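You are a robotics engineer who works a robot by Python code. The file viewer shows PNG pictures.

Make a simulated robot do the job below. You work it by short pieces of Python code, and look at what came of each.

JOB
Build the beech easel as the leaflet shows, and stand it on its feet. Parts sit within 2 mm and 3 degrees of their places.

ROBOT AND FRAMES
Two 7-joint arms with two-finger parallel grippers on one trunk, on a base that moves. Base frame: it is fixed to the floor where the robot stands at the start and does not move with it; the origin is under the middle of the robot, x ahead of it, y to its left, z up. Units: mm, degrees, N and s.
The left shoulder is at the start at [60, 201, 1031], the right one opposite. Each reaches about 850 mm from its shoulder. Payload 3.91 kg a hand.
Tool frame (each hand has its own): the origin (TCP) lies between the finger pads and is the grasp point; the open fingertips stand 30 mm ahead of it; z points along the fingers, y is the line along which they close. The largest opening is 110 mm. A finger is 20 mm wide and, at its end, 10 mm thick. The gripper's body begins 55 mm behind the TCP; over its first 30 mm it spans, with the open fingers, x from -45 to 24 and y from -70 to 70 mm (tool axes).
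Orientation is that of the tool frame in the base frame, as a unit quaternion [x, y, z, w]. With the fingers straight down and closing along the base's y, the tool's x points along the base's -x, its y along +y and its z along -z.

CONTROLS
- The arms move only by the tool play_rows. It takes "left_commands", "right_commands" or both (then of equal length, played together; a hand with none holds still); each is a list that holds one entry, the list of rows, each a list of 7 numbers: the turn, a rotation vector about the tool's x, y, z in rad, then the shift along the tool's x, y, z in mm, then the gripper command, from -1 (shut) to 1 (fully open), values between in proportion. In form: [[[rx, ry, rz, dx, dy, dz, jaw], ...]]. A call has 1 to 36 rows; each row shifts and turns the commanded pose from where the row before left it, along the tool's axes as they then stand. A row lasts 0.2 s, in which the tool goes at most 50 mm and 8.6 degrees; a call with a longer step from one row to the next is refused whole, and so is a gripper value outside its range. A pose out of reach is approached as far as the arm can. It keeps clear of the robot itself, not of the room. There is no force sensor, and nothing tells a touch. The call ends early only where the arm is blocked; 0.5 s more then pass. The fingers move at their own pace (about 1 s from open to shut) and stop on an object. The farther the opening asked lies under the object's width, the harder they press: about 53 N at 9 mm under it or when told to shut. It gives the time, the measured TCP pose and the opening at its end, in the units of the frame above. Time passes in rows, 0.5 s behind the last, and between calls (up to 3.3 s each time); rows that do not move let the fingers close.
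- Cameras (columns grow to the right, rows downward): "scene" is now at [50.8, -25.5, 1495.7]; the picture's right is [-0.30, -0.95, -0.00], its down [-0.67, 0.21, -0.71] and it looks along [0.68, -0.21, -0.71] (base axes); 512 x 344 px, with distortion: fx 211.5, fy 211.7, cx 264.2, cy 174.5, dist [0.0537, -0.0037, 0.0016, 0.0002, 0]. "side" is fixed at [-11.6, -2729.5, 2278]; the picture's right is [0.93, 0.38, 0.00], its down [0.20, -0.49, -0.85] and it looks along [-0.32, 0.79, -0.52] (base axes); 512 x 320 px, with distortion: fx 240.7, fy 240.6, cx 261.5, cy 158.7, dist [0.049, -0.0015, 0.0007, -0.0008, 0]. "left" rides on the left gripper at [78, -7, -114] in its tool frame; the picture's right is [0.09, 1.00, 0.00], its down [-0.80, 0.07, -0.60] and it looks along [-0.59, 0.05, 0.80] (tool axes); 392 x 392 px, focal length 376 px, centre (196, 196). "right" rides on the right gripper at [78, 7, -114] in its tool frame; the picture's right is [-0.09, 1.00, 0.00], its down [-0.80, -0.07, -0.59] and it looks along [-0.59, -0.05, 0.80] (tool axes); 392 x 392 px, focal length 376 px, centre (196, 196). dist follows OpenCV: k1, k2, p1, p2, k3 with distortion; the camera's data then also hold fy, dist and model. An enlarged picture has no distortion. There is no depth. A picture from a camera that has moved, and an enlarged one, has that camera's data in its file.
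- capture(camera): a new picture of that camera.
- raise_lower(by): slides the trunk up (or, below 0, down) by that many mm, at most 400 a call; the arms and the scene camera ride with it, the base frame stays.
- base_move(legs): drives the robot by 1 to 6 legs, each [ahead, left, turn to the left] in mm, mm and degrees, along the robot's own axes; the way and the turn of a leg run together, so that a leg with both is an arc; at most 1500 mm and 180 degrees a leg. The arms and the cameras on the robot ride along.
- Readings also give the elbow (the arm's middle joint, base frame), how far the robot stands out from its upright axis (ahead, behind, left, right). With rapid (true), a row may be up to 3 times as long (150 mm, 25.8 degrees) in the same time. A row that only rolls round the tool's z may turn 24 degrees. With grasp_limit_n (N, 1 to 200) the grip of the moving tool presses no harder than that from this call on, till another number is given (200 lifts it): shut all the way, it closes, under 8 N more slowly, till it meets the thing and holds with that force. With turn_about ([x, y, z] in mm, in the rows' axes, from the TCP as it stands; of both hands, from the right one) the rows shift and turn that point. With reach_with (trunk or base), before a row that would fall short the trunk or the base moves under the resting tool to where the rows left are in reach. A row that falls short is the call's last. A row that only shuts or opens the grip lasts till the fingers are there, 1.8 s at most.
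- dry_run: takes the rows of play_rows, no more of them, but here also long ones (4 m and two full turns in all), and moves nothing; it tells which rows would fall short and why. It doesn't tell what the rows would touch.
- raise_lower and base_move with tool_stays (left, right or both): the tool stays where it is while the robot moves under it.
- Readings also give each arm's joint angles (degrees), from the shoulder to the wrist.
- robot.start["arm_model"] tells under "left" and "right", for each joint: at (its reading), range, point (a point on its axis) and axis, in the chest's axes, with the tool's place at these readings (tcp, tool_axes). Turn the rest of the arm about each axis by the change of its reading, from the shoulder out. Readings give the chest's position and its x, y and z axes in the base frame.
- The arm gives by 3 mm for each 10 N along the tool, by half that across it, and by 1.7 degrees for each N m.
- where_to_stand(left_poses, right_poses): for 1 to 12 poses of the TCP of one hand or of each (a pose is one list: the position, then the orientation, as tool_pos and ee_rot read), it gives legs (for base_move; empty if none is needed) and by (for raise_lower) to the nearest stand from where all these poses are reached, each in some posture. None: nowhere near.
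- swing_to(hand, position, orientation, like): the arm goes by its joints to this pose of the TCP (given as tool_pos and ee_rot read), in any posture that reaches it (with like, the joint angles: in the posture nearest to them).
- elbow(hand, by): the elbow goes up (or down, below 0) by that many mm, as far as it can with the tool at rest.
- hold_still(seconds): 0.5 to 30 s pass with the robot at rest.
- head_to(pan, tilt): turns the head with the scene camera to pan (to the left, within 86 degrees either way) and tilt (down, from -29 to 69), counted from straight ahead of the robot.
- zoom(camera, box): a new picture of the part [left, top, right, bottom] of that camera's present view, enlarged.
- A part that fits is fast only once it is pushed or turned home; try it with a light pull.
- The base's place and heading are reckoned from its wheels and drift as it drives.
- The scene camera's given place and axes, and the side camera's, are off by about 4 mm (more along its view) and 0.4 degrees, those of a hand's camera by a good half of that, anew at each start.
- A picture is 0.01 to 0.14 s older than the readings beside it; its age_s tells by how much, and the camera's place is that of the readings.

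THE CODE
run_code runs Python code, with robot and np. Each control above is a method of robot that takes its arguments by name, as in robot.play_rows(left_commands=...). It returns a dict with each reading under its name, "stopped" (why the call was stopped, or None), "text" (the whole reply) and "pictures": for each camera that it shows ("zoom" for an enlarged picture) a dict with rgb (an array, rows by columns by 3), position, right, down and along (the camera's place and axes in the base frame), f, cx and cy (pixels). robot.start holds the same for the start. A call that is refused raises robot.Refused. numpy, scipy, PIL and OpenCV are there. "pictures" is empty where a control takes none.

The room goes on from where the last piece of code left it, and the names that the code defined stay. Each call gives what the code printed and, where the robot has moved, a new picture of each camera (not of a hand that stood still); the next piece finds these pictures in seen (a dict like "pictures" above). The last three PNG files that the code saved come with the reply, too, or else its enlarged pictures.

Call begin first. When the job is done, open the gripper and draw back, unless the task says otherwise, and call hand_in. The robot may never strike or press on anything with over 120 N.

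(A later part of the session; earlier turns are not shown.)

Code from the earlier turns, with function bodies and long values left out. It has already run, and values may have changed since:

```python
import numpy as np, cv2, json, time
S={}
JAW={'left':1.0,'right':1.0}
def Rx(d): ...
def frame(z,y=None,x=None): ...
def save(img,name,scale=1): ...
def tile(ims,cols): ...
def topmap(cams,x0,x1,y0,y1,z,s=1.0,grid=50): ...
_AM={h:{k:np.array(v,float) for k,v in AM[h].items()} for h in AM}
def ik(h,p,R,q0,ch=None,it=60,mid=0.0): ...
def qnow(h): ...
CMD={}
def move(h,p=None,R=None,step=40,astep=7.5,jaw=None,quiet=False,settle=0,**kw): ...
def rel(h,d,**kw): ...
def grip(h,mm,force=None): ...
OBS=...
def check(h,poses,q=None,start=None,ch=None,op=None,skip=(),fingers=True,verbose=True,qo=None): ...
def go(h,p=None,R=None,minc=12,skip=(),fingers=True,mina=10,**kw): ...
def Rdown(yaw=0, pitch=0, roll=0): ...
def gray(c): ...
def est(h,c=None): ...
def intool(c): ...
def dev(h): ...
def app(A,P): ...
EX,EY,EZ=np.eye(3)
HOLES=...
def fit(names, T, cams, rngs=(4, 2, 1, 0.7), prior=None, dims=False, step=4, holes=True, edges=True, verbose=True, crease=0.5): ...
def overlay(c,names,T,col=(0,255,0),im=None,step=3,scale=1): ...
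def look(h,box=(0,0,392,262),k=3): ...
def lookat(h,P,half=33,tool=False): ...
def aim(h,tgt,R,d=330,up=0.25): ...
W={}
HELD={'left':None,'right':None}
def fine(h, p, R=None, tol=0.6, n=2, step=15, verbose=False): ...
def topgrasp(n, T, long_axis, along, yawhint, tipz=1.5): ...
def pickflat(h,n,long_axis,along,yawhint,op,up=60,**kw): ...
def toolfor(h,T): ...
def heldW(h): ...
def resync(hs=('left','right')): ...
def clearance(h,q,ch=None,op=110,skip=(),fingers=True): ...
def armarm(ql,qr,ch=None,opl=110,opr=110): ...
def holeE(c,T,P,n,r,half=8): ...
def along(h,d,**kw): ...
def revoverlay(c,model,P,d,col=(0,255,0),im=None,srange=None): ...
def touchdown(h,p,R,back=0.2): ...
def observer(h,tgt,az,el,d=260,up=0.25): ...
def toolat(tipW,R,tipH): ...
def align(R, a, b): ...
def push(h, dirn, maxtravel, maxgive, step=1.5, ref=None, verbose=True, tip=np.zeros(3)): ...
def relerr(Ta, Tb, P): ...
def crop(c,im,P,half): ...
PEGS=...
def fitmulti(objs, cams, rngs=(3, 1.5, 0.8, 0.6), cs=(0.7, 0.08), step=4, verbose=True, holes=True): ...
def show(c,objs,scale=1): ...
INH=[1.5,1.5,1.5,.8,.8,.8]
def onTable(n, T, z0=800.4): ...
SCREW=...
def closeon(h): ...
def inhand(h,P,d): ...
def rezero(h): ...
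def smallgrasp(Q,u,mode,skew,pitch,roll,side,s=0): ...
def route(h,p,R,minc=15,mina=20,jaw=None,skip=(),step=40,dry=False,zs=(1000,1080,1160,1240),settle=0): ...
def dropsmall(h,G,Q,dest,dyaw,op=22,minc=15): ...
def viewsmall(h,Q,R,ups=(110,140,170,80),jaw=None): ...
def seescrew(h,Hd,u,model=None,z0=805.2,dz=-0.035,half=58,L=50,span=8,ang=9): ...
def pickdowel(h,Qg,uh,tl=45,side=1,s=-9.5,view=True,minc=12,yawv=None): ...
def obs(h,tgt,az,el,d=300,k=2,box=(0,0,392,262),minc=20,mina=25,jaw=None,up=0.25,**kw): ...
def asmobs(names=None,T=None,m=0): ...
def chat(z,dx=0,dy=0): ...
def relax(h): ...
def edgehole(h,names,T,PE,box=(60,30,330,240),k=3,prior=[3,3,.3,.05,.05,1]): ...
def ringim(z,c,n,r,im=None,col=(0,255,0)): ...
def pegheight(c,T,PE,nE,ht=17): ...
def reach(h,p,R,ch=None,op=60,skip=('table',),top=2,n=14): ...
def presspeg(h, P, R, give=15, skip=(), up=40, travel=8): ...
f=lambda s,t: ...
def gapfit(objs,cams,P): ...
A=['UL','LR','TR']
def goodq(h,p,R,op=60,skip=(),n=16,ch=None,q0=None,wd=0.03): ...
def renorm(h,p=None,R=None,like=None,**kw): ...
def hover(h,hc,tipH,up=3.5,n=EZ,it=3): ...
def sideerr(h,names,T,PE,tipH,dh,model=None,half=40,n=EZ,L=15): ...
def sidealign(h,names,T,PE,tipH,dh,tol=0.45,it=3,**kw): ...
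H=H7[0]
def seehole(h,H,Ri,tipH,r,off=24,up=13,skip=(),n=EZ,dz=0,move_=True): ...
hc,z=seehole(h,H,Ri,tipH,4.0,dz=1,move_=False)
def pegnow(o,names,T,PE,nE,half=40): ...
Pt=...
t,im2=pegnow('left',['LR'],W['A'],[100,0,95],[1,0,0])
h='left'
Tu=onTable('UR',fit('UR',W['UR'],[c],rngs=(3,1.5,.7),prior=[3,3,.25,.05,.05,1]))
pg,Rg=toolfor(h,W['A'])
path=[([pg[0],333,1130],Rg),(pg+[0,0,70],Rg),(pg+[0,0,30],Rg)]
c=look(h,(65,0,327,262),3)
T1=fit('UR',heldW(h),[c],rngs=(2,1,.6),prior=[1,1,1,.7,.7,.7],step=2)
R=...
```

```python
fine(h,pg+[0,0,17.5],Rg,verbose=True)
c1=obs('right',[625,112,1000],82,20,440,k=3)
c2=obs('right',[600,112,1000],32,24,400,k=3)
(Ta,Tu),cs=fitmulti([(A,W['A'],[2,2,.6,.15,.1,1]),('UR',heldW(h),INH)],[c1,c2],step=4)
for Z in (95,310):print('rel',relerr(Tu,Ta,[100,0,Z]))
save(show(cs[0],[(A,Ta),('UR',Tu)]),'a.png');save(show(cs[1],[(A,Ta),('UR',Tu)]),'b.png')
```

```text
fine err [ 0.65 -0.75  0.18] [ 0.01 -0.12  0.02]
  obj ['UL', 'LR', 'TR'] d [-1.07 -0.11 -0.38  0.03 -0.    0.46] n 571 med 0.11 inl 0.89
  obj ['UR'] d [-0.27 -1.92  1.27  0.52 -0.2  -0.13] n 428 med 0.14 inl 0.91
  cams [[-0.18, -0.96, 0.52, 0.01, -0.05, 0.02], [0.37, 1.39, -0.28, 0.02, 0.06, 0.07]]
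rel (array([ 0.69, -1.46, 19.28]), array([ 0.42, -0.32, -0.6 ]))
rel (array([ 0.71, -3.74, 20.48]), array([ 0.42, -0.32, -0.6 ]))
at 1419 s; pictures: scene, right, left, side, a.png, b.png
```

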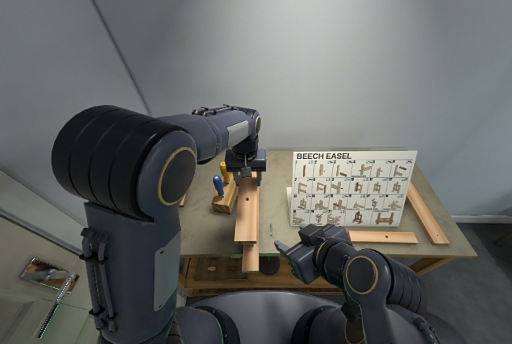

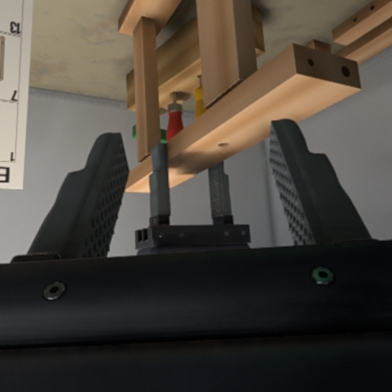

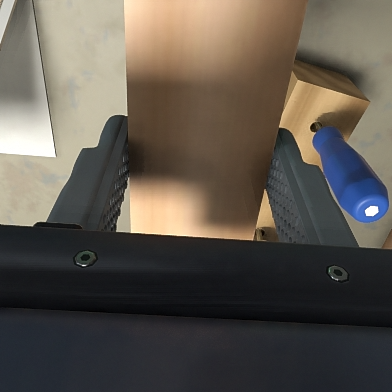

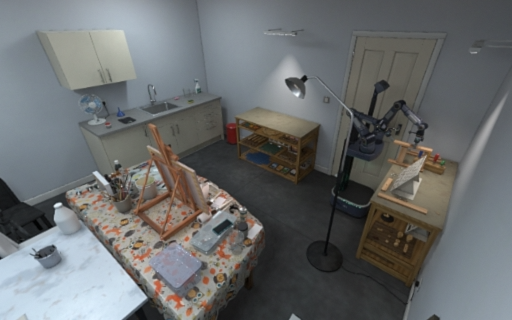

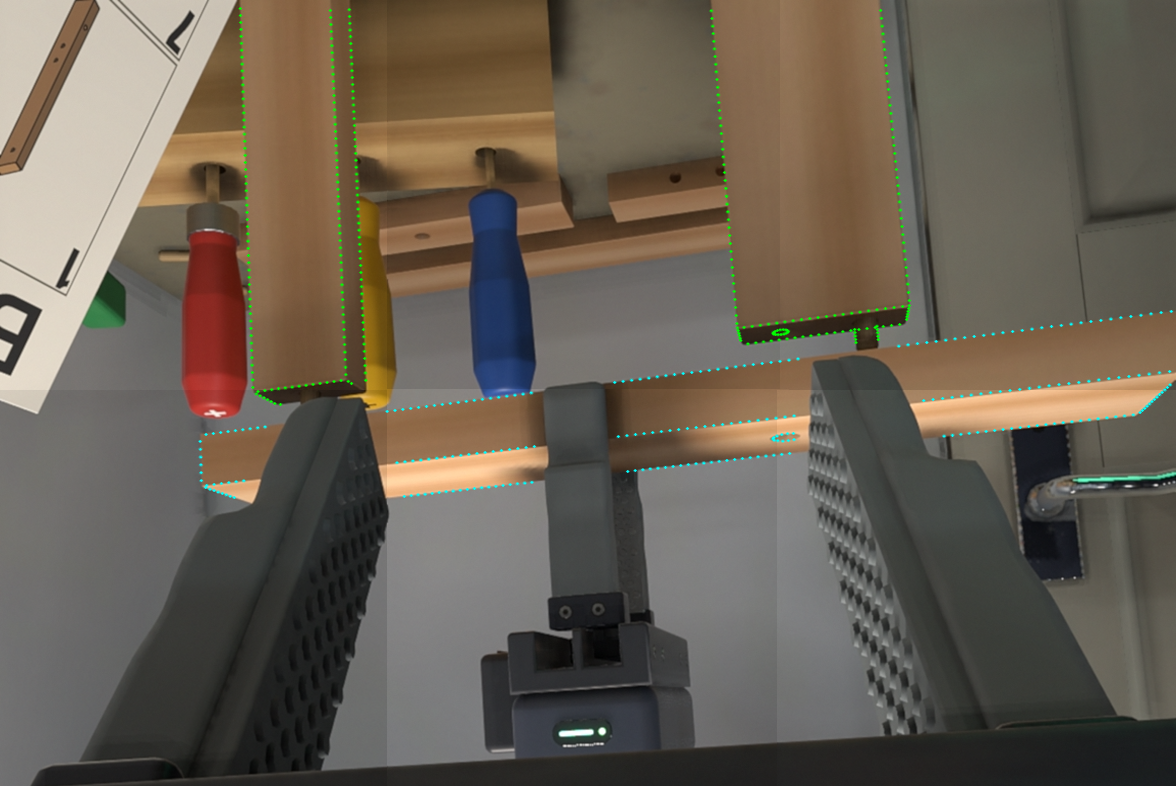

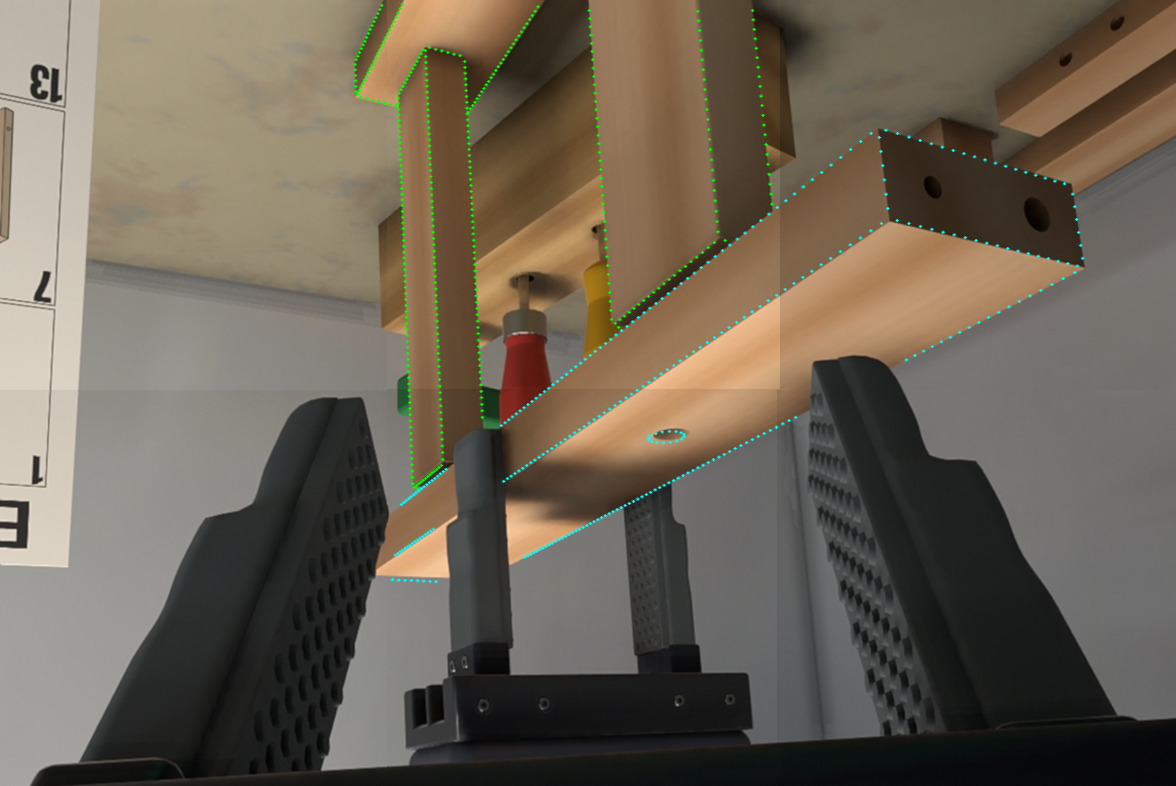

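```python
c3=obs('right',[680,112,1020],22,42,400,k=3,up=0.33,jaw=100)
c4=obs('right',[630,112,1000],88,52,430,k=3,up=0.33)
(Ta,Tu),cs=fitmulti([(A,W['A'],[2,2,.5,.15,.1,1]),('UR',heldW(h),[1.5,1.5,.7,.3,.3,.6])],[c1,c2,c3,c4],step=4)
for Z in (95,310):print('rel',relerr(Tu,Ta,[100,0,Z]))
save(show(cs[2],[(A,Ta),('UR',Tu)]),'a.png');save(show(cs[3],[(A,Ta),('UR',Tu)]),'b.png');save(show(cs[1],[(A,Ta),('UR',Tu)]),'c.png')
```

```text
Traceback (most recent call last):
  File "code165", line 1, in <module>
    c3=obs('right',[680,112,1020],22,42,400,k=3,up=0.33,jaw=100)
  File "code118", line 2, in obs
    p,R=observer(h,tgt,az,el,d,up);route(h,p,R,minc=minc,mina=mina,settle=2,jaw=jaw,**kw);rezero(h);return look(h,box,k)
                                   ~~~~~^^^^^^^^^^^^^^^^^^^^^^^^^^^^^^^^^^^^^^^^^^^^^^^^^
Halt: no route (np.True_, 42.36250596014049, 'shoulders', 10.18746549694892)
at 1419 s; pictures: none, as the robot has not moved
```

```python
def viewlist(h,tgt,specs,up=0.3,op=60):
    for az,el,d in specs:
        p,R=observer(h,tgt,az,el,d,up);q,e=ik(h,p,R,qnow(h));rg=_AM[h]['range'];m=np.minimum(q-rg[:,0],rg[:,1]-q).min()
        aa=armarm(q,qnow('right'),None,op,S['right_opening']) if h=='left' else armarm(qnow('left'),q,None,S['left_opening'],op)
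        print((az,el,d),p.round(),'e %.0f m %.0f'%(e,m),'clear %.0f %s'%clearance(h,q,None,op),'arm %.0f'%aa,q.round())
viewlist('right',[690,112,1020],[(30,40,420),(35,40,420),(35,30,420),(25,30,420),(45,45,420),(140,40,400),(150,40,380),(120,50,400),(90,52,430)],op=100)
```

```text
(30, 40, 420) [ 515.   19. 1234.] e 0 m 36 clear 179 shoulders arm 19 [ 64. -48.  67. 111.  42.  66. -39.]
(35, 40, 420) [ 524.    4. 1234.] e 0 m 42 clear 185 shoulders arm 28 [ 65. -42.  68. 110.  39.  65. -45.]
(35, 30, 420) [ 496.  -16. 1196.] e 0 m 25 clear 132 shoulders arm 57 [ 52. -42.  56. 127.  48.  51. -57.]
(25, 30, 420) [ 476.   20. 1196.] e 0 m 24 clear 117 shoulders arm 45 [ 51. -56.  60. 128.  52.  54. -41.]
(45, 45, 420) [ 559.  -10. 1251.] e 0 m 44 clear 202 leaf:f arm 45 [ 78. -33.  80.  99.  31.  71. -49.]
(140, 40, 400) [ 826.  -10. 1221.] e 72 m 3 clear 86 leaf:f arm 125 [ -12.   64.    8.   11.   -0.  112. -119.]
(150, 40, 380) [ 833.   23. 1208.] e 84 m 3 clear 73 leaf:f arm 109 [ -15.   67.    5.    9.   -0.  112. -127.]
(120, 50, 400) [ 757.  -17. 1250.] e 82 m 3 clear 163 leaf:f arm 21 [ 126.  -66.   75.   58.   71.  112. -132.]
(90, 52, 430) [ 683.  -44. 1279.] e 19 m 3 clear 188 leaf:f arm 57 [ 126.  -56.   79.   57.   63.  112. -105.]
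at 1419 s; pictures: none, as the robot has not moved
```

```python
c3=obs('right',[690,112,1020],28,30,430,k=3,up=0.36,jaw=100)
renorm('right',[520,-120,1220],Rdown(70,20),like=[10,10,10,100,15,75,-70])
c4=obs('right',[630,112,990],85,48,430,k=3,up=0.3)
(Ta,Tu),cs=fitmulti([(A,W['A'],[2,2,.5,.15,.1,1]),('UR',heldW(h),[1.5,1.5,.7,.3,.3,.6])],[c1,c2,c3,c4],step=4)
for Z in (95,310):print('rel',relerr(Tu,Ta,[100,0,Z]))
save(show(cs[2],[(A,Ta),('UR',Tu)]),'a.png');save(show(cs[3],[(A,Ta),('UR',Tu)]),'b.png')
```

```text
jswing (118.68124602934654, 'shoulders') arm 55 zmin 1209
swing right err [ 0.56 -0.35 -0.45] [ 0.02  0.18 -0.04] J [  5.6  -5.6  16.5 103.6  -0.8  75.6 -60.3] elbow [ 188.86 -251.87 1434.6 ]
  obj ['UL', 'LR', 'TR'] d [-0.94 -0.67  0.03  0.08 -0.02  0.35] n 908 med 0.11 inl 0.85
  obj ['UR'] d [ 0.25 -0.91  0.79  0.63  0.08  0.07] n 787 med 0.15 inl 0.76
  cams [[-0.29, -1.44, 0.57, -0.02, -0.02, -0.03], [0.27, 1.26, -0.15, 0.04, 0.04, -0.02], [0.41, 0.3, -1.35, 0.03, 0.07, 0.1], [-0.33, 0.16, 0.09, -0.09, -0.0, 0.06]]
rel (array([ 1.09, -0.52, 18.59]), array([ 0.5 , -0.08, -0.22]))
rel (array([ 1.1 , -1.35, 18.91]), array([ 0.5 , -0.08, -0.22]))
at 1424 s; pictures: scene, right, side, a.png, b.png
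```

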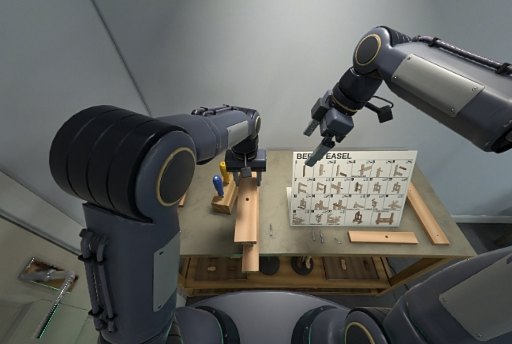

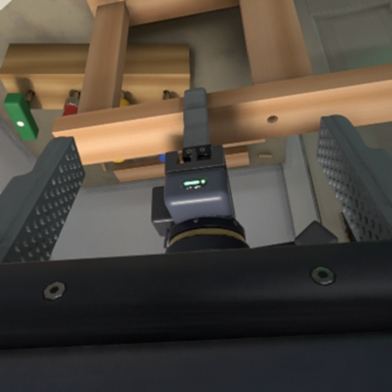

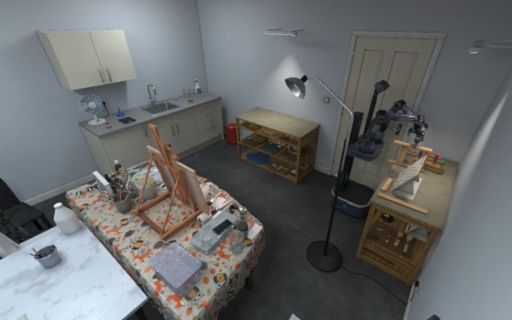

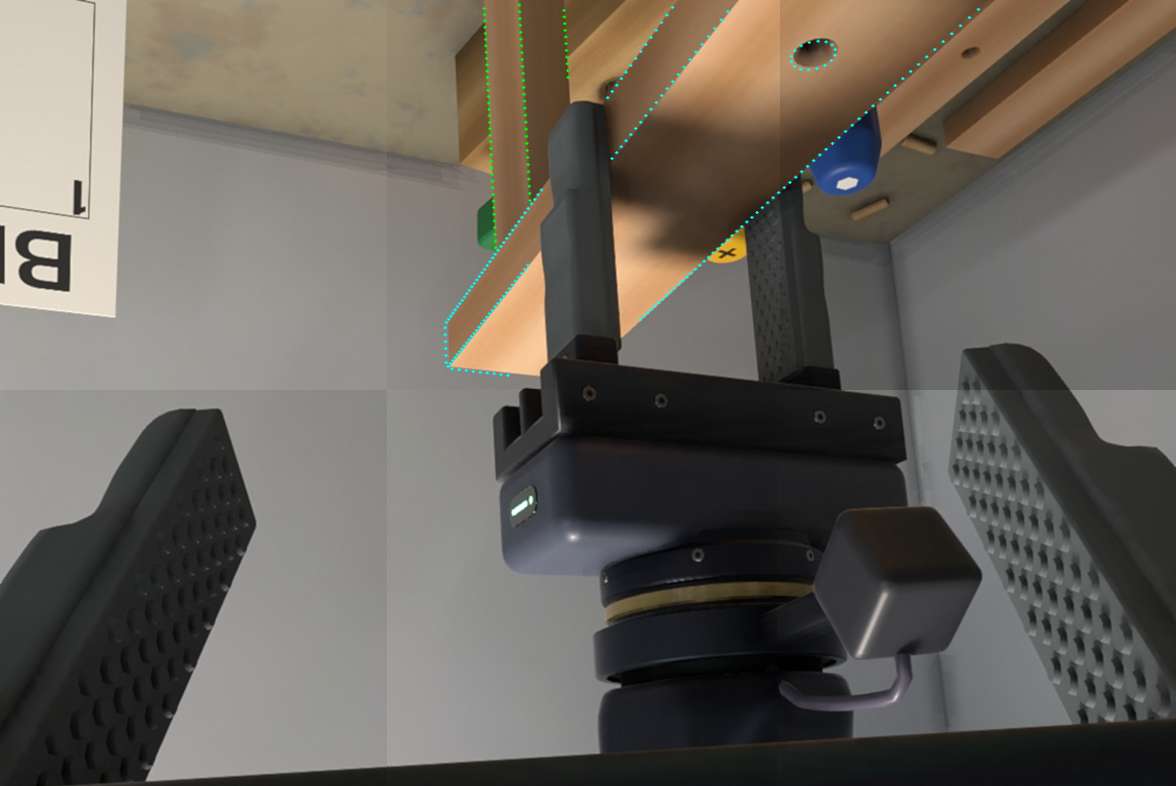

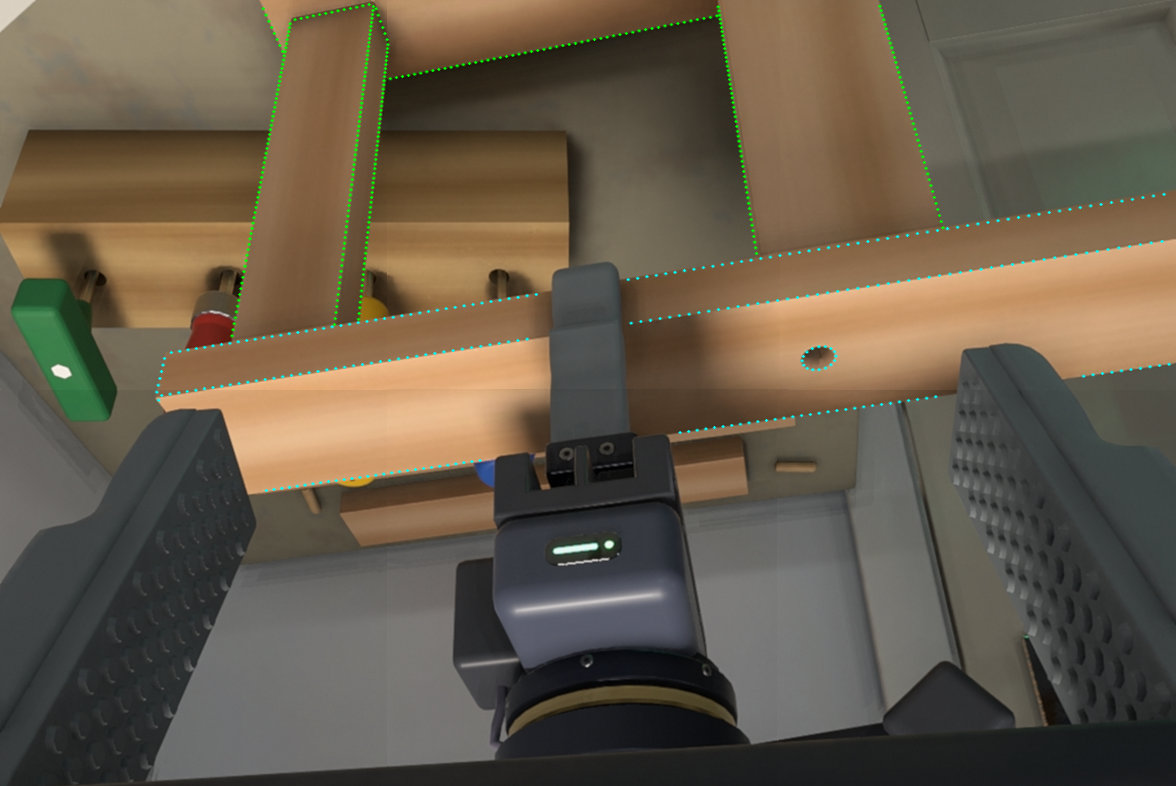

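```python
Tn=fit('UR',Tu,cs,rngs=(2,1,.7,.5),prior=[1,1,1,.3,.3,.3],dims=True,step=2)
for c in cs: print(holeE(c,Tu,[120,0,125],[1,0,0],5.35,4))
(Ta,Tt,Tu2),cs2=fitmulti([(['UL','LR'],Ta,[2,2,.5,.15,.1,1]),('TR',Ta,[1,1,.5,.3,.3,1]),('UR',Tu,[1.5,1.5,.7,.3,.3,.6])],[c1,c2,c3,c4],step=2,cs=(1.2,0.12))
print('LR',relerr(Tu2,Ta,[100,0,95]),'TR',relerr(Tu2,Tt,[100,0,310]))
save(tile([crop(c,show(c,[(['UL','LR'],Ta),('TR',Tt),('UR',Tu2)]),app(Tu2,[110,0,320]),130) for c in cs2],4),'a.png',1.5)
```

```text
fit ['UR'] d [ 0.08  0.08  0.03 -0.4  -0.02  0.04] sd [0.05 0.04 0.03 0.06 0.01 0.02] n 1527 med 0.12 inl 0.80 dims [ 20.47  56.47 339.99]
(array([120.  ,   0.27, 125.73]), np.float64(4.85), 0.62)
(array([120.  ,  -0.13, 123.57]), np.float64(4.98), 0.98)
(array([120. ,  -0. , 123.9]), np.float64(5.18), 0.88)
(array([120.  ,   0.13, 125.4 ]), np.float64(5.15), 1.0)
  obj ['UL', 'LR'] d [ 0.73  0.17 -0.31  0.15  0.08 -0.08] n 739 med 0.11 inl 0.86
  obj ['TR'] d [-0.7  -1.14  0.35  0.07 -0.06 -0.43] n 1054 med 0.06 inl 0.93
  obj ['UR'] d [-0.68 -0.86  0.54  0.04  0.01  0.05] n 1517 med 0.14 inl 0.85
  cams [[0.71, -0.07, 0.42, -0.01, -0.0, 0.01], [-0.24, 1.02, 0.21, -0.0, 0.01, -0.08], [0.7, -0.55, -1.89, 0.14, -0.04, 0.07], [0.01, 1.73, -0.59, -0.17, -0.01, 0.02]]
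LR (array([-0.48, -1.42, 19.35]), array([ 0.39, -0.15, -0.1 ])) TR (array([ 1.23, -0.84, 19.07]), array([ 0.47, -0.  ,  0.26]))
at 1424 s; pictures: a.png
```

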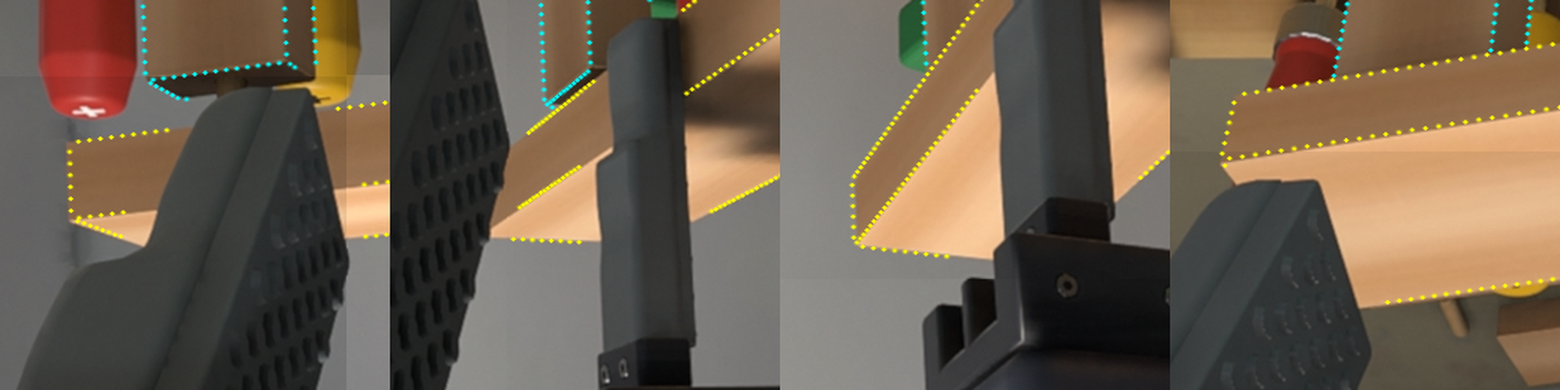

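```python
print(dev(h));p0=est(h)[0]
move(h,CMD[h][0]+[-0.4,1.1,0],Rx(-0.25)@CMD[h][1],quiet=True,settle=2);print(est(h)[0]-p0)
c1=obs('right',[625,112,1025],82,12,440,k=1,up=0.33)
a,g=push(h,[0,0,-1],11.5,4,step=1.5)
zs=[lookat('right',app(W['A'],[100,0,Z]),40) for Z in (310,95)];save(tile(zs,2),'a.png',1.5);print(dev(h))
```

```text
(array([-1.15, -1.25,  0.93]), array([-0.17, -0.09, -0.1 ]))
[ 0.09  1.5  -0.8 ]
cmd/went/give/side/ang: 1.5 1.0 0.5 0.5 0.1 | 3.0 2.8 0.2 0.4 0.2 | 4.5 4.5 -0.0 0.2 0.2 | 6.0 6.0 0.0 0.3 0.2 | 7.5 6.7 0.8 0.6 0.2 | 9.0 9.1 -0.1 0.8 0.2 | 10.5 9.6 0.9 1.2 0.1 | 12.0 10.0 2.0 0.8 0.1 | 13.5 10.8 2.7 1.1 0.1 | 15.0 10.6 4.4 0.9 0.1
(array([-1.54, -0.55,  4.59]), array([0.05, 0.04, 0.01]))
at 1432 s; pictures: scene, right, left, side, a.png
```

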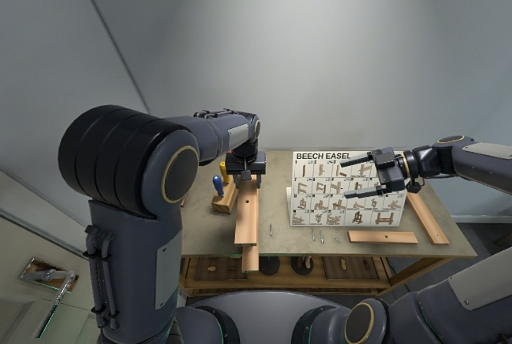

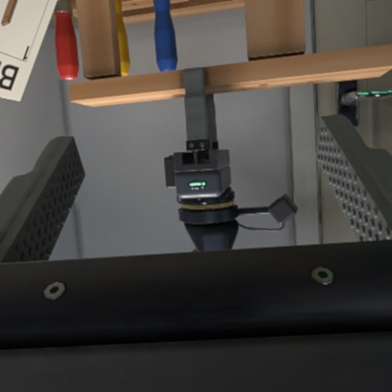

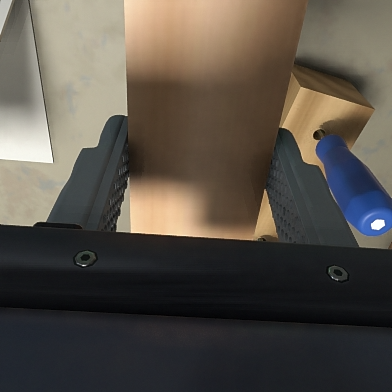

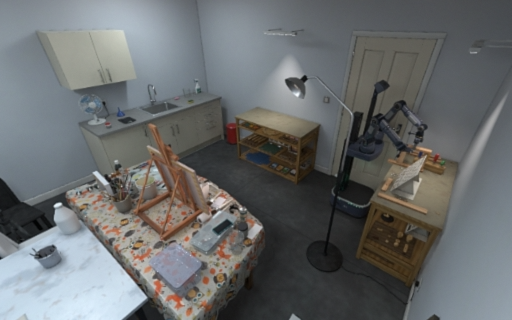

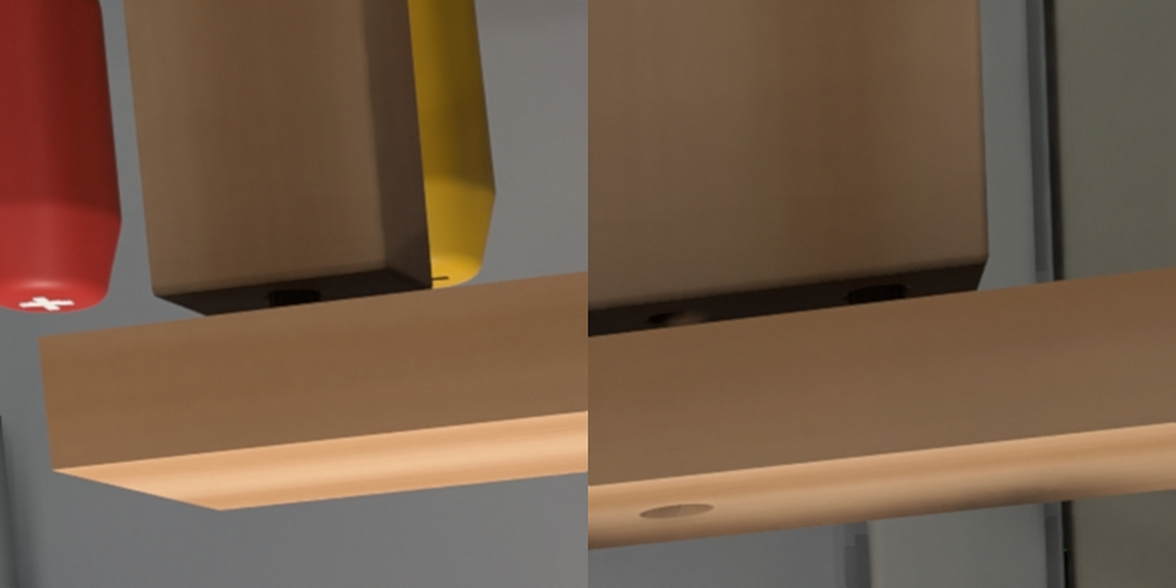

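```python
a,g=push(h,[0,0,-1],9,17,step=2.5);print(dev(h))
def gaps(names2,T2,Zs,o='right'):
    ims=[]
    for Z,n in Zs:
        z=lookat(o,app(W['A'],[100,0,Z]),40);ims.append(z['rgb'])
    return ims
save(tile(gaps(None,None,[(310,'TR'),(110,'LR')]),2),'a.png',1.5)
```

```text
cmd/went/give/side/ang: 2.5 0.9 1.6 0.2 0.1 | 5.0 1.7 3.3 0.4 0.1 | 7.5 2.5 5.0 1.2 0.1 | 10.0 3.4 6.6 1.1 0.1 | 12.5 3.8 8.7 0.8 0.1 | 15.0 5.3 9.7 0.8 0.1 | 17.5 6.4 11.1 1.2 0.2 | 20.0 7.3 12.7 1.0 0.2 | 22.5 7.9 14.6 1.5 0.3 | 25.0 10.0 15.0 1.3 0.5
(array([-2.34, -1.52, 19.61]), array([ 0.29, -0.31,  0.16]))
at 1437 s; pictures: scene, left, side, a.png
```

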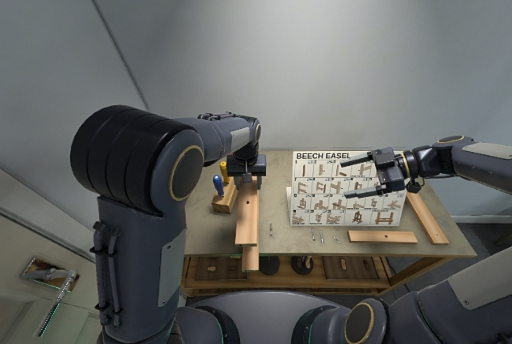

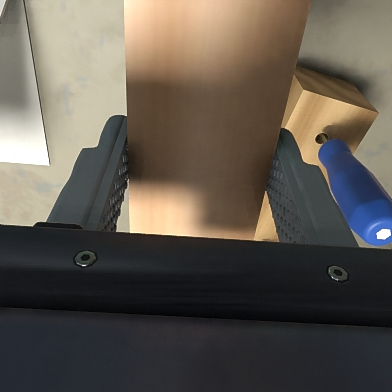

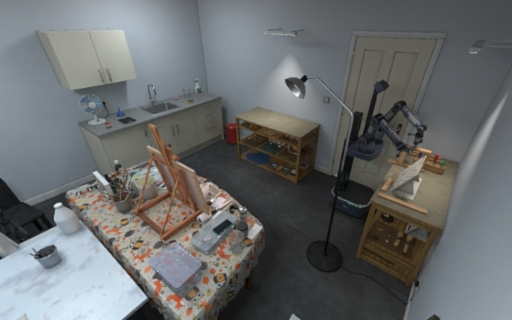

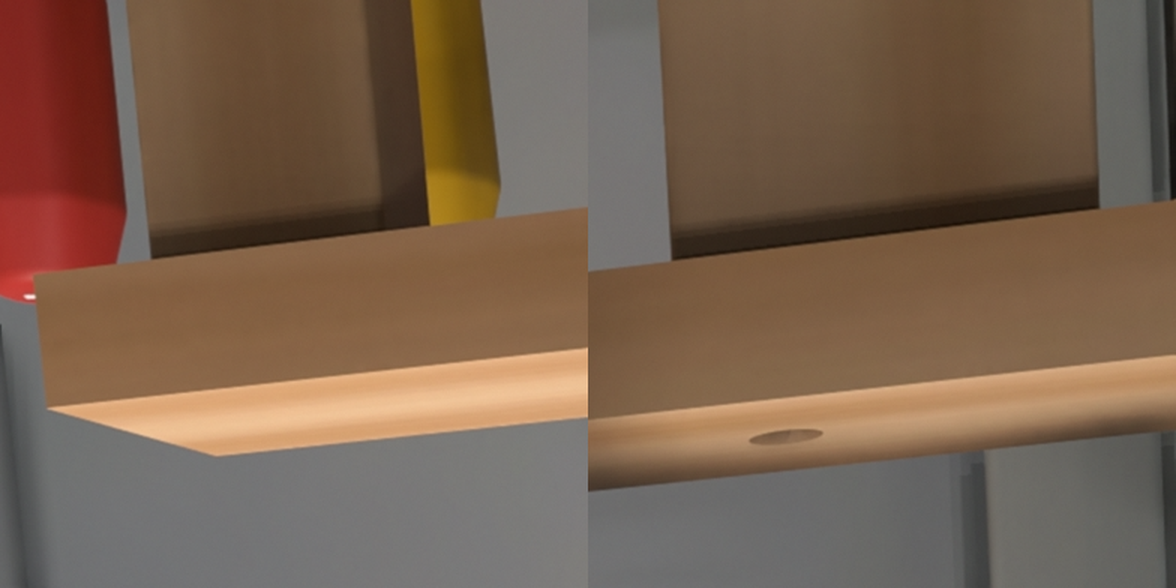

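```python
relax(h);grip(h,80);HELD[h]=None;along(h,-60,step=20,quiet=True)
A=['UL','LR','TR','UR'];PEGS['LR']=[];PEGS['TR']=[];HOLES['LR']=[x for x in HOLES['LR'] if abs(x[0][0])<50];HOLES['UR']=[x for x in HOLES['UR'] if x[0][0]!=100]
W['A']=onTable(A,Ta);asmobs(A,W['A'])
b0=gaps(None,None,[(310,'TR'),(110,'LR')])
for Z in (310,100):
    presspeg(h,app(W['A'],[120,0,Z]),Rdown(0),give=23,skip=('a_UR','a_TR','a_LR'),travel=5,up=25)
b1=gaps(None,None,[(310,'TR'),(110,'LR')]);save(tile(b0+b1,2),'a.png',1.2)
for a_,b_ in zip(b0,b1):
    ga,gb=gray(a_),gray(b_)
    print([cv2.phaseCorrelate(ga[s].astype(np.float32),gb[s].astype(np.float32))[0] for s in (np.s_[:130,:],np.s_[170:,:])])
```

```text
left opening 79.7
cmd/went/give/side/ang: 2.5 2.4 0.1 2.3 0.2 | 5.0 4.8 0.2 2.1 0.2 | 7.5 5.2 2.3 1.8 0.2 | 10.0 5.6 4.4 1.6 0.3 | 12.5 5.8 6.7 1.9 0.2 | 15.0 6.0 9.0 1.9 0.2 | 17.5 7.6 9.9 1.2 0.2 | 20.0 7.5 12.5 1.3 0.3 | 22.5 6.0 16.5 1.8 0.3 | 25.0 5.7 19.3 1.8 0.4 | 27.5 5.7 21.8 1.7 0.5 | 30.0 6.8 23.2 1.2 0.6
tip now -1.8136483410435176
Traceback (most recent call last):
  File "code171", line 6, in <module>
    presspeg(h,app(W['A'],[120,0,Z]),Rdown(0),give=23,skip=('a_UR','a_TR','a_LR'),travel=5,up=25)
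    ~~~~~~~~^^^^^^^^^^^^^^^^^^^^^^^^^^^^^^^^^^^^^^^^^^^^^^^^^^^^^^^^^^^^^^^^^^^^^^^^^^^^^^^^^^^^^
Halt: left stopped: stopped in row 2 (left hand): the arm was blocked; the commanded pose is now the measured one at [ 531.12  109.95 1069.  ]
at 1462 s; pictures: scene, left, side, 2142_zoom.png, 2143_zoom.png
```

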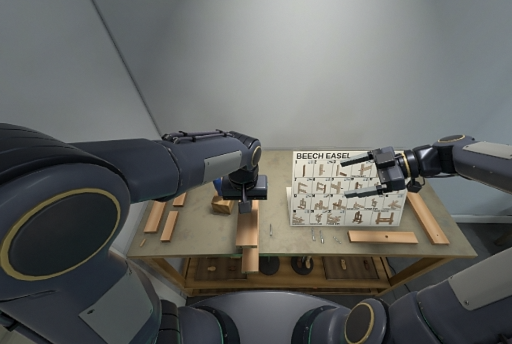

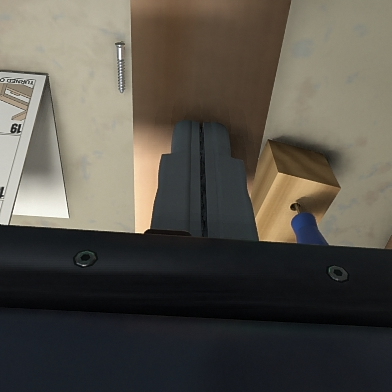

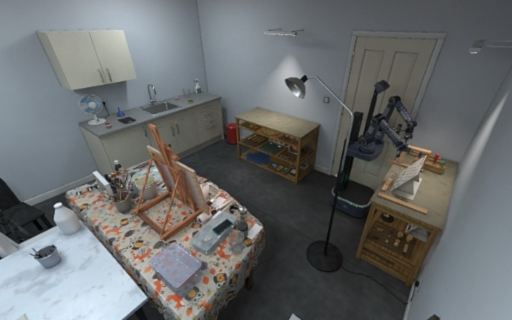

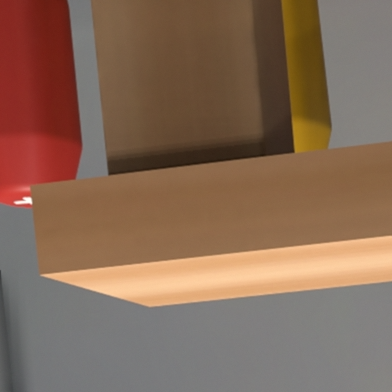

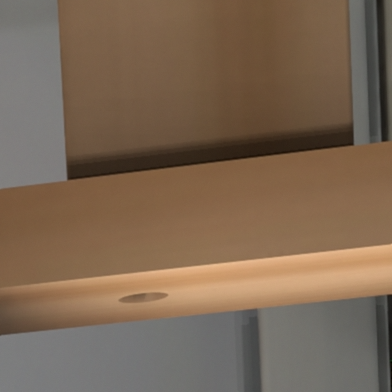

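```python
print(S['last'][:300]);resync(['left'])
rel(h,[0,0,15],step=8,quiet=True);rel(h,[0,0,60],quiet=True);go(h,[520,260,1170],quiet=True)
b1=gaps(None,None,[(310,'TR'),(110,'LR')])
for a_,b_ in zip(b0,b1):
    ga,gb=gray(a_),gray(b_)
    print([np.round(cv2.phaseCorrelate(ga[s].astype(np.float32),gb[s].astype(np.float32))[0],2) for s in (np.s_[:130,:],np.s_[170:,:])])
viewlist('right',[620,112,1020],[(82,0,440),(70,-3,420),(60,-3,420),(50,-3,420),(50,-6,380)],up=0.3,op=100);print(qnow('right'))
save(tile(b0+b1,2),'a.png',1.2)
```

```text
time_s: 1462.3
left_tool_pos: [540.4, -40.0, 1069.0]
left_ee_rot: [0.142, 0.99, -0.003, 0.0]
left_opening: 6.7
left_joint angles: [-65.2, 28.4, -41.1, 110.2, 0.7, 56.5, 26.0]
left_elbow: [344.8, 139.0, 1446.1]
right_tool_pos: [506.8, -335.8, 1130.6]
right_ee_rot: [-0.472, 0.727, 0.27, 0.42]
right_op
[array([-0.08,  0.49]), array([0.39, 0.47])]
[array([-0.07,  0.49]), array([0.06, 0.32])]
(82, 0, 440) [ 570. -194. 1057.] e 0 m 33 clear 80 leaf:f arm 279 [  40.   28.    6.  104.   43.   79. -139.]
(70, -3, 420) [ 514. -159. 1041.] e 0 m 19 clear 104 platform arm 279 [  45.   22.    4.  125.   55.   69. -153.]
(60, -3, 420) [ 469. -137. 1041.] e 0 m 7 clear 75 platform arm 279 [  49.   15.    1.  140.   64.   64. -165.]
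(50, -3, 420) [ 428. -107. 1041.] e 24 m 3 clear 39 shoulders arm 279 [  88.   18.   36.  149.   63.   54. -169.]
(50, -6, 380) [ 454.  -78. 1030.] e 24 m 3 clear 56 platform arm 279 [  98.   47.   63.  149.   64.   23. -169.]
[  32.3   15.7    7.3  101.7   37.5   77.7 -122.4]
at 1466 s; pictures: scene, left, side, a.png
```

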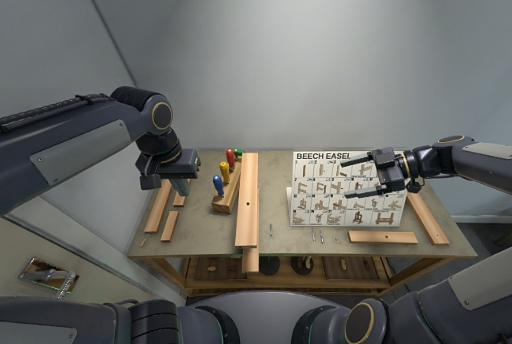

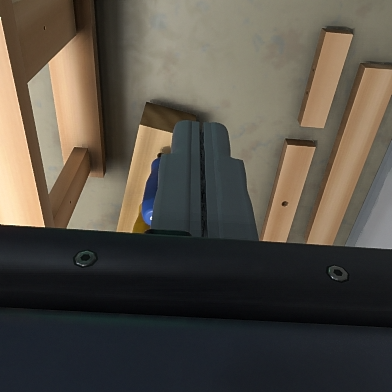

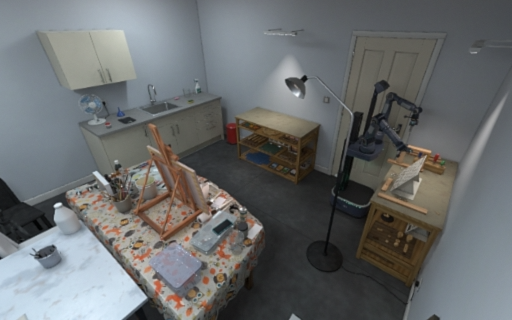

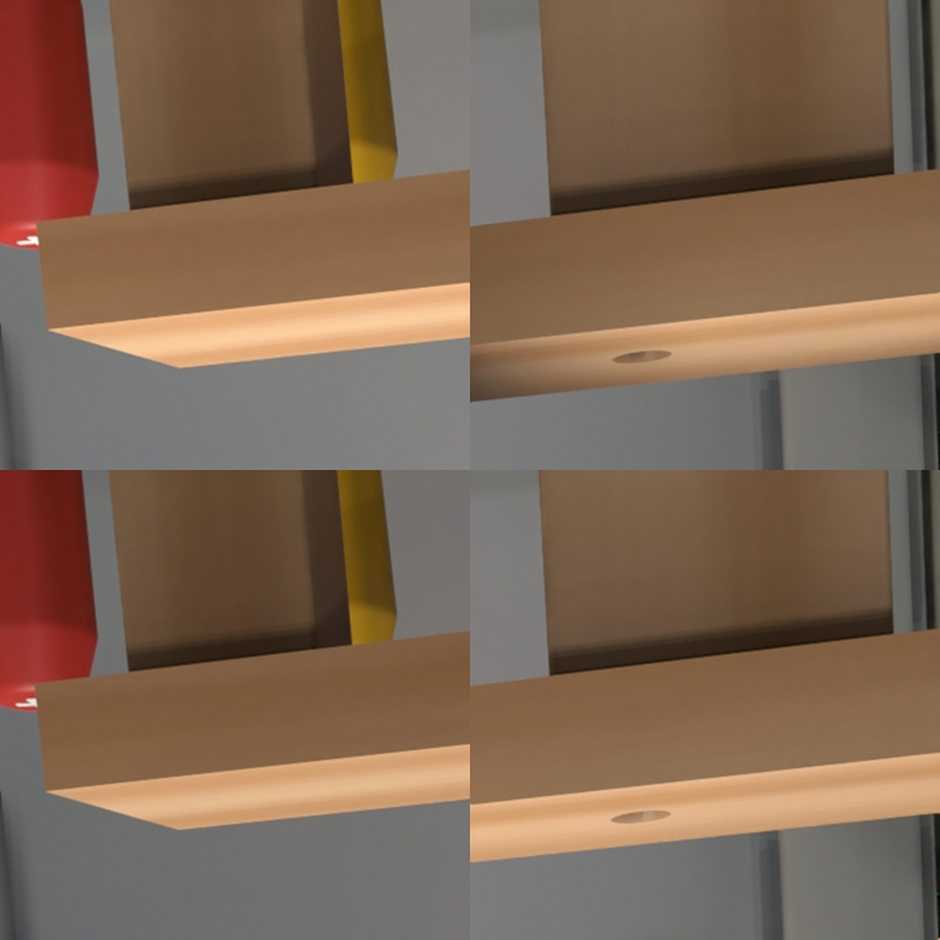

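```python
print(S['left_opening'],JAW)
c1=obs('right',[600,112,1020],74,-2,420,k=1,up=0.3)
b2=[lookat('right',app(W['A'],[100,0,Z]),33) for Z in (310,110)];print(b2[0]['position']);save(tile([np.clip(255*(z['rgb']/255.)**0.6,0,255).astype(np.uint8) for z in b2],2),'a.png',2)
```

```text
0.0 {'left': -1.0, 'right': 0.8181818181818181}
[ 473.21 -289.32 1006.44]
at 1467 s; pictures: scene, right, side, a.png
```

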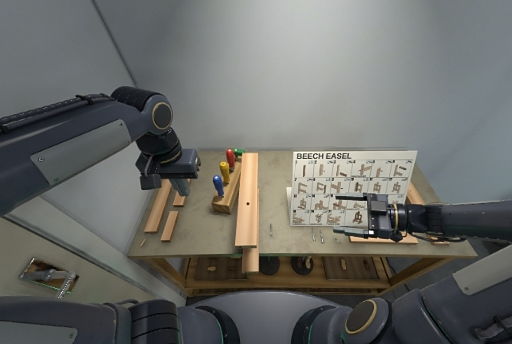

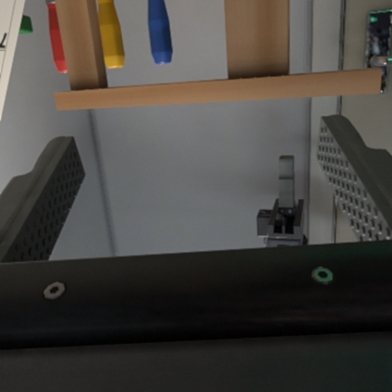

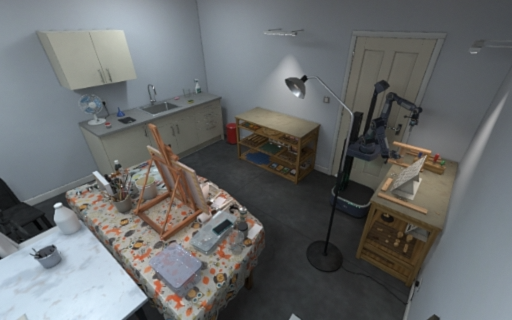

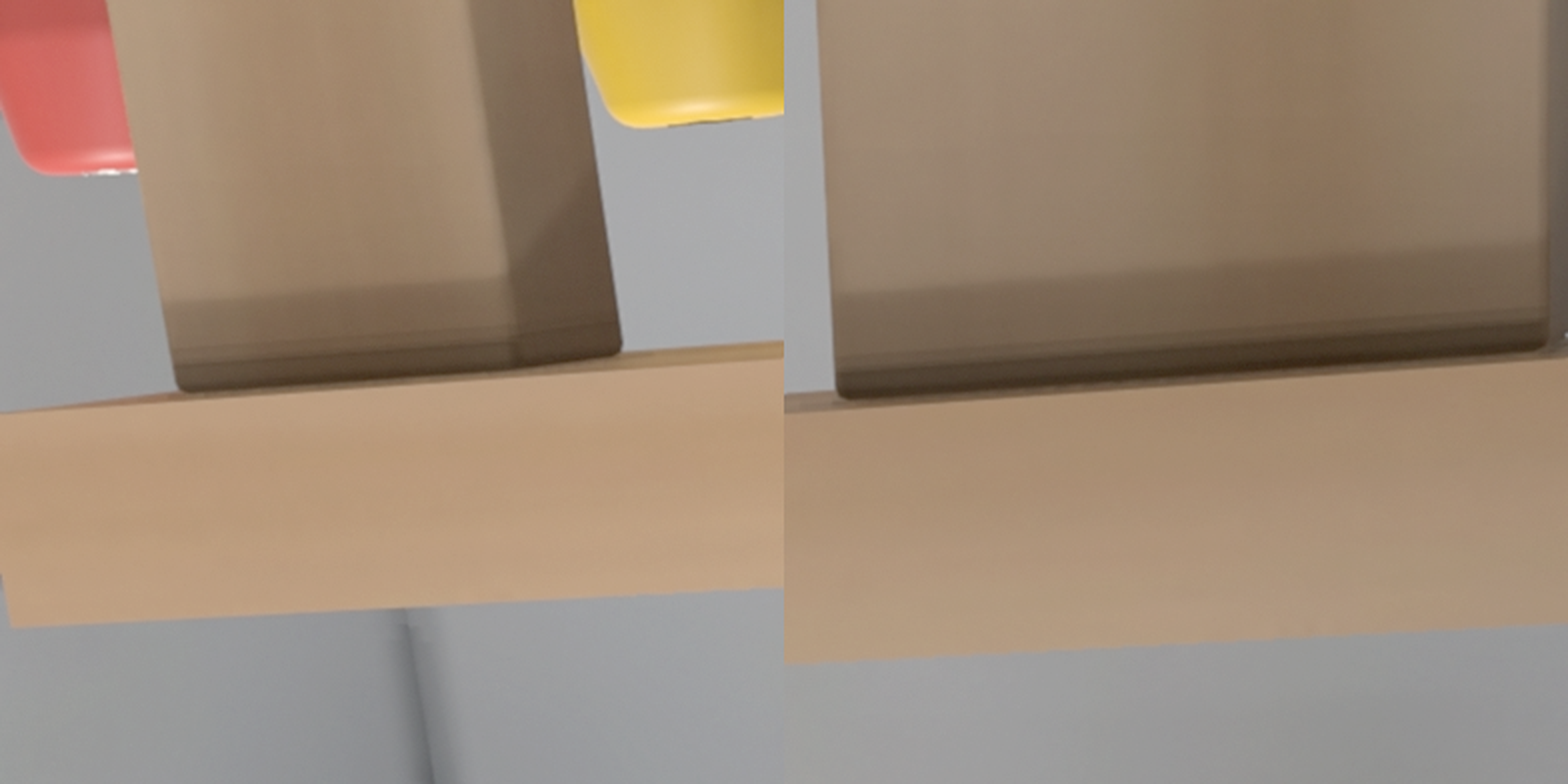

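```python
h='right'
go(h,[500,-170,1150],Rdown(60,20),quiet=True,jaw=22)
R=Rdown(0,0);pv=aim(h,[560,-130,805],R,270,0.3)
renorm(h,pv+[0,0,120],R);go(h,pv,R,quiet=True,settle=2);print(rezero(h),qnow(h))
c=look(h,(0,0,392,200),3);save(topmap([c],490,620,-240,-60,804,0.25,20),'a.png')
P,d,z=seescrew(h,(543,-125),(1,0));print(P,d);save(revoverlay(z,SCREW,P,d),'b.png',1.5)
```

```text
jswing (138.73683150547942, 'shoulders') arm 254 zmin 1069
swing right err [ 0.72 -0.47 -0.07] [0.06 0.01 0.29] J [ 28.    1.5  32.8 115.2 -13.   62.9 -19.7] elbow [ 231.55 -257.59 1432.1 ]
swing right err [ 0.56  0.83 -0.59] [ 0.03 -0.15 -0.16] J [  8.6  14.4  23.3 113.5 -28.8  61.6  29.9] elbow [ 303.27 -261.44 1423.4 ]
[-1.15  0.17 -0.86] [  7.8  29.2  14.6 120.9 -43.4  41.4  40.6]
fitrev d [ 0.11 -0.03 -0.08 -0.09  0.14] sd [0.11 0.06 0.19 0.14 0.18] n 159 med 0.17 inl 0.65
[ 537.61 -125.03  805.12] [ 1.    0.   -0.04]
at 1474 s; pictures: scene, right, side, a.png, b.png
```

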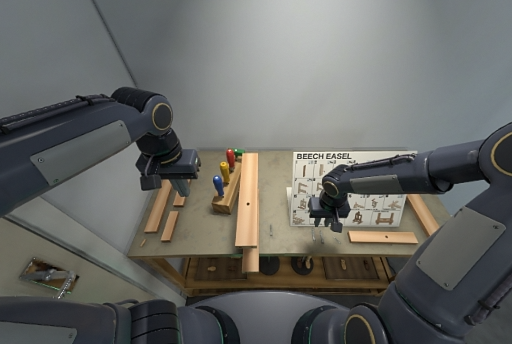

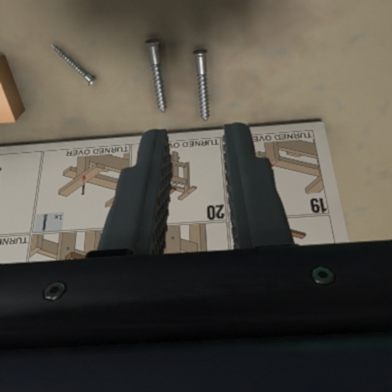

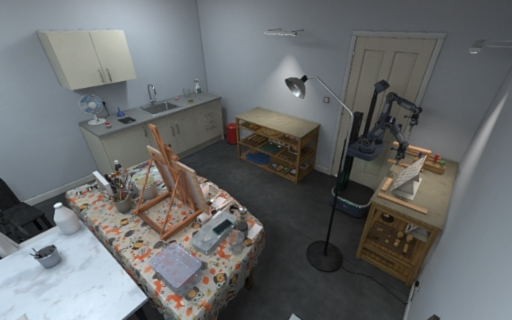

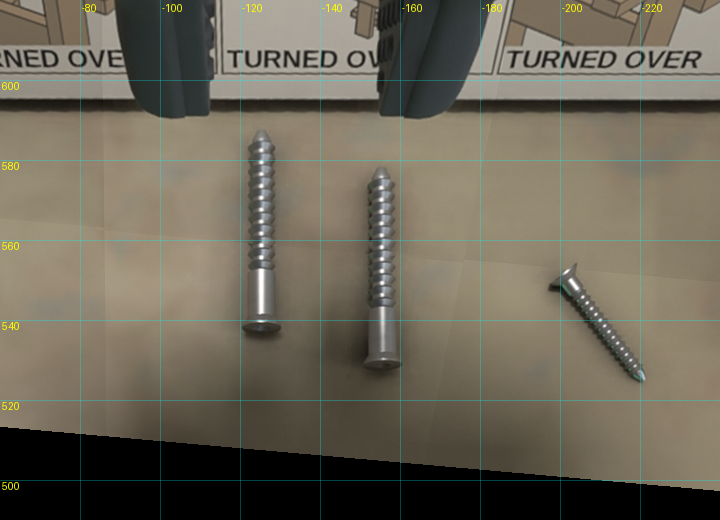

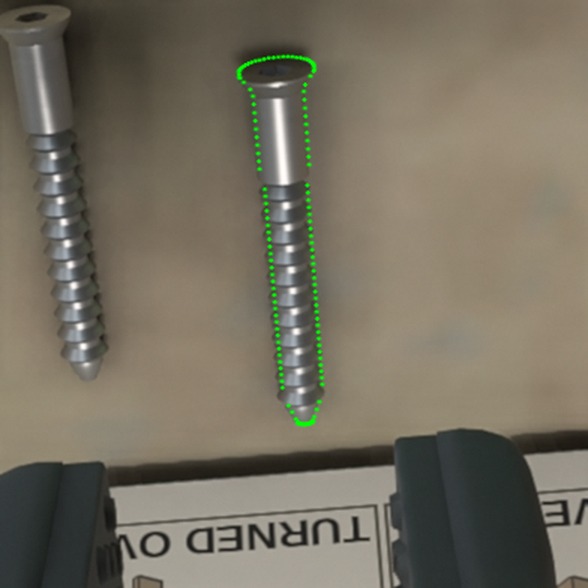

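```python
src='''
def pickscrew(h,P,d,s=14,op=22,model=None,L=50,pitch=0):
    model=model or SCREW
    p,R=smallgrasp(P+d*s,d,'side',0,pitch,0,-1)
    route(h,p+[0,0,40],R,jaw=op,minc=10,settle=1);rezero(h);touchdown(h,p,R)
    w=closeon(h);hdH,dh=inhand(h,P,d)
    rel(h,[0,0,10],step=5,quiet=True);rel(h,[-10,0,50],step=20,quiet=True,settle=1)
    z=intool(lookat(h,hdH+dh*L*0.3,60,tool=True));print('opening',w,hdH,dh);save(revoverlay(z,model,hdH,dh),'a.png')
    return hdH+dh*L,dh
'''
open('/workdir/lib46.py','w').write(src);exec(src)
tipH,dh=pickscrew(h,P,d)
go(h,[520,-110,1120],quiet=True)
Hs=app(W['A'],[120,0,125]);Ri=align(frame(EY,x=EZ),dh,-EZ);pi=toolat(Hs+[0,0,12],Ri,tipH)[0]
renorm(h,pi+[0,-70,70],Ri,like=[35,45,60,120,57,35,50])
hc,z=seehole(h,Hs,Ri,tipH,5.2,off=60,up=10);save(ringim(z,hc,EZ,5.2),'b.png')
```

```text
touch: travel 5 give 2.13 z-plan -0.31
xy err [-0.85 -0.91 -0.59]
right opening 6.0
right opening 5.4
opening 5.3 [13.56  0.   24.48] [-1.    0.    0.03]
jswing (61.29402963242749, 'a_UR:f') arm 122 zmin 1089
swing right err [1.06 0.43 0.47] [ 0.19 -0.04 -0.14] J [ 23.8  21.2  37.7 115.2  15.5  60.9  40.7] elbow [ 337.12 -293.37 1397.2 ]
swing right err [ 0.92 -0.48  0.36] [ 0.01  0.13 -0.17] J [ 48.8  36.2  56.1 118.1  52.3  52.1  53.1] elbow [ 356.54 -374.57 1320.2 ]
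hole [-4.8 -1.7  0. ] r 5.20 q 0.00
Traceback (most recent call last):
  File "code175", line 16, in <module>
    hc,z=seehole(h,Hs,Ri,tipH,5.2,off=60,up=10);save(ringim(z,hc,EZ,5.2),'b.png')
         ~~~~~~~^^^^^^^^^^^^^^^^^^^^^^^^^^^^^^^
Halt: hole not found
at 1494 s; pictures: scene, right, side, a.png
```

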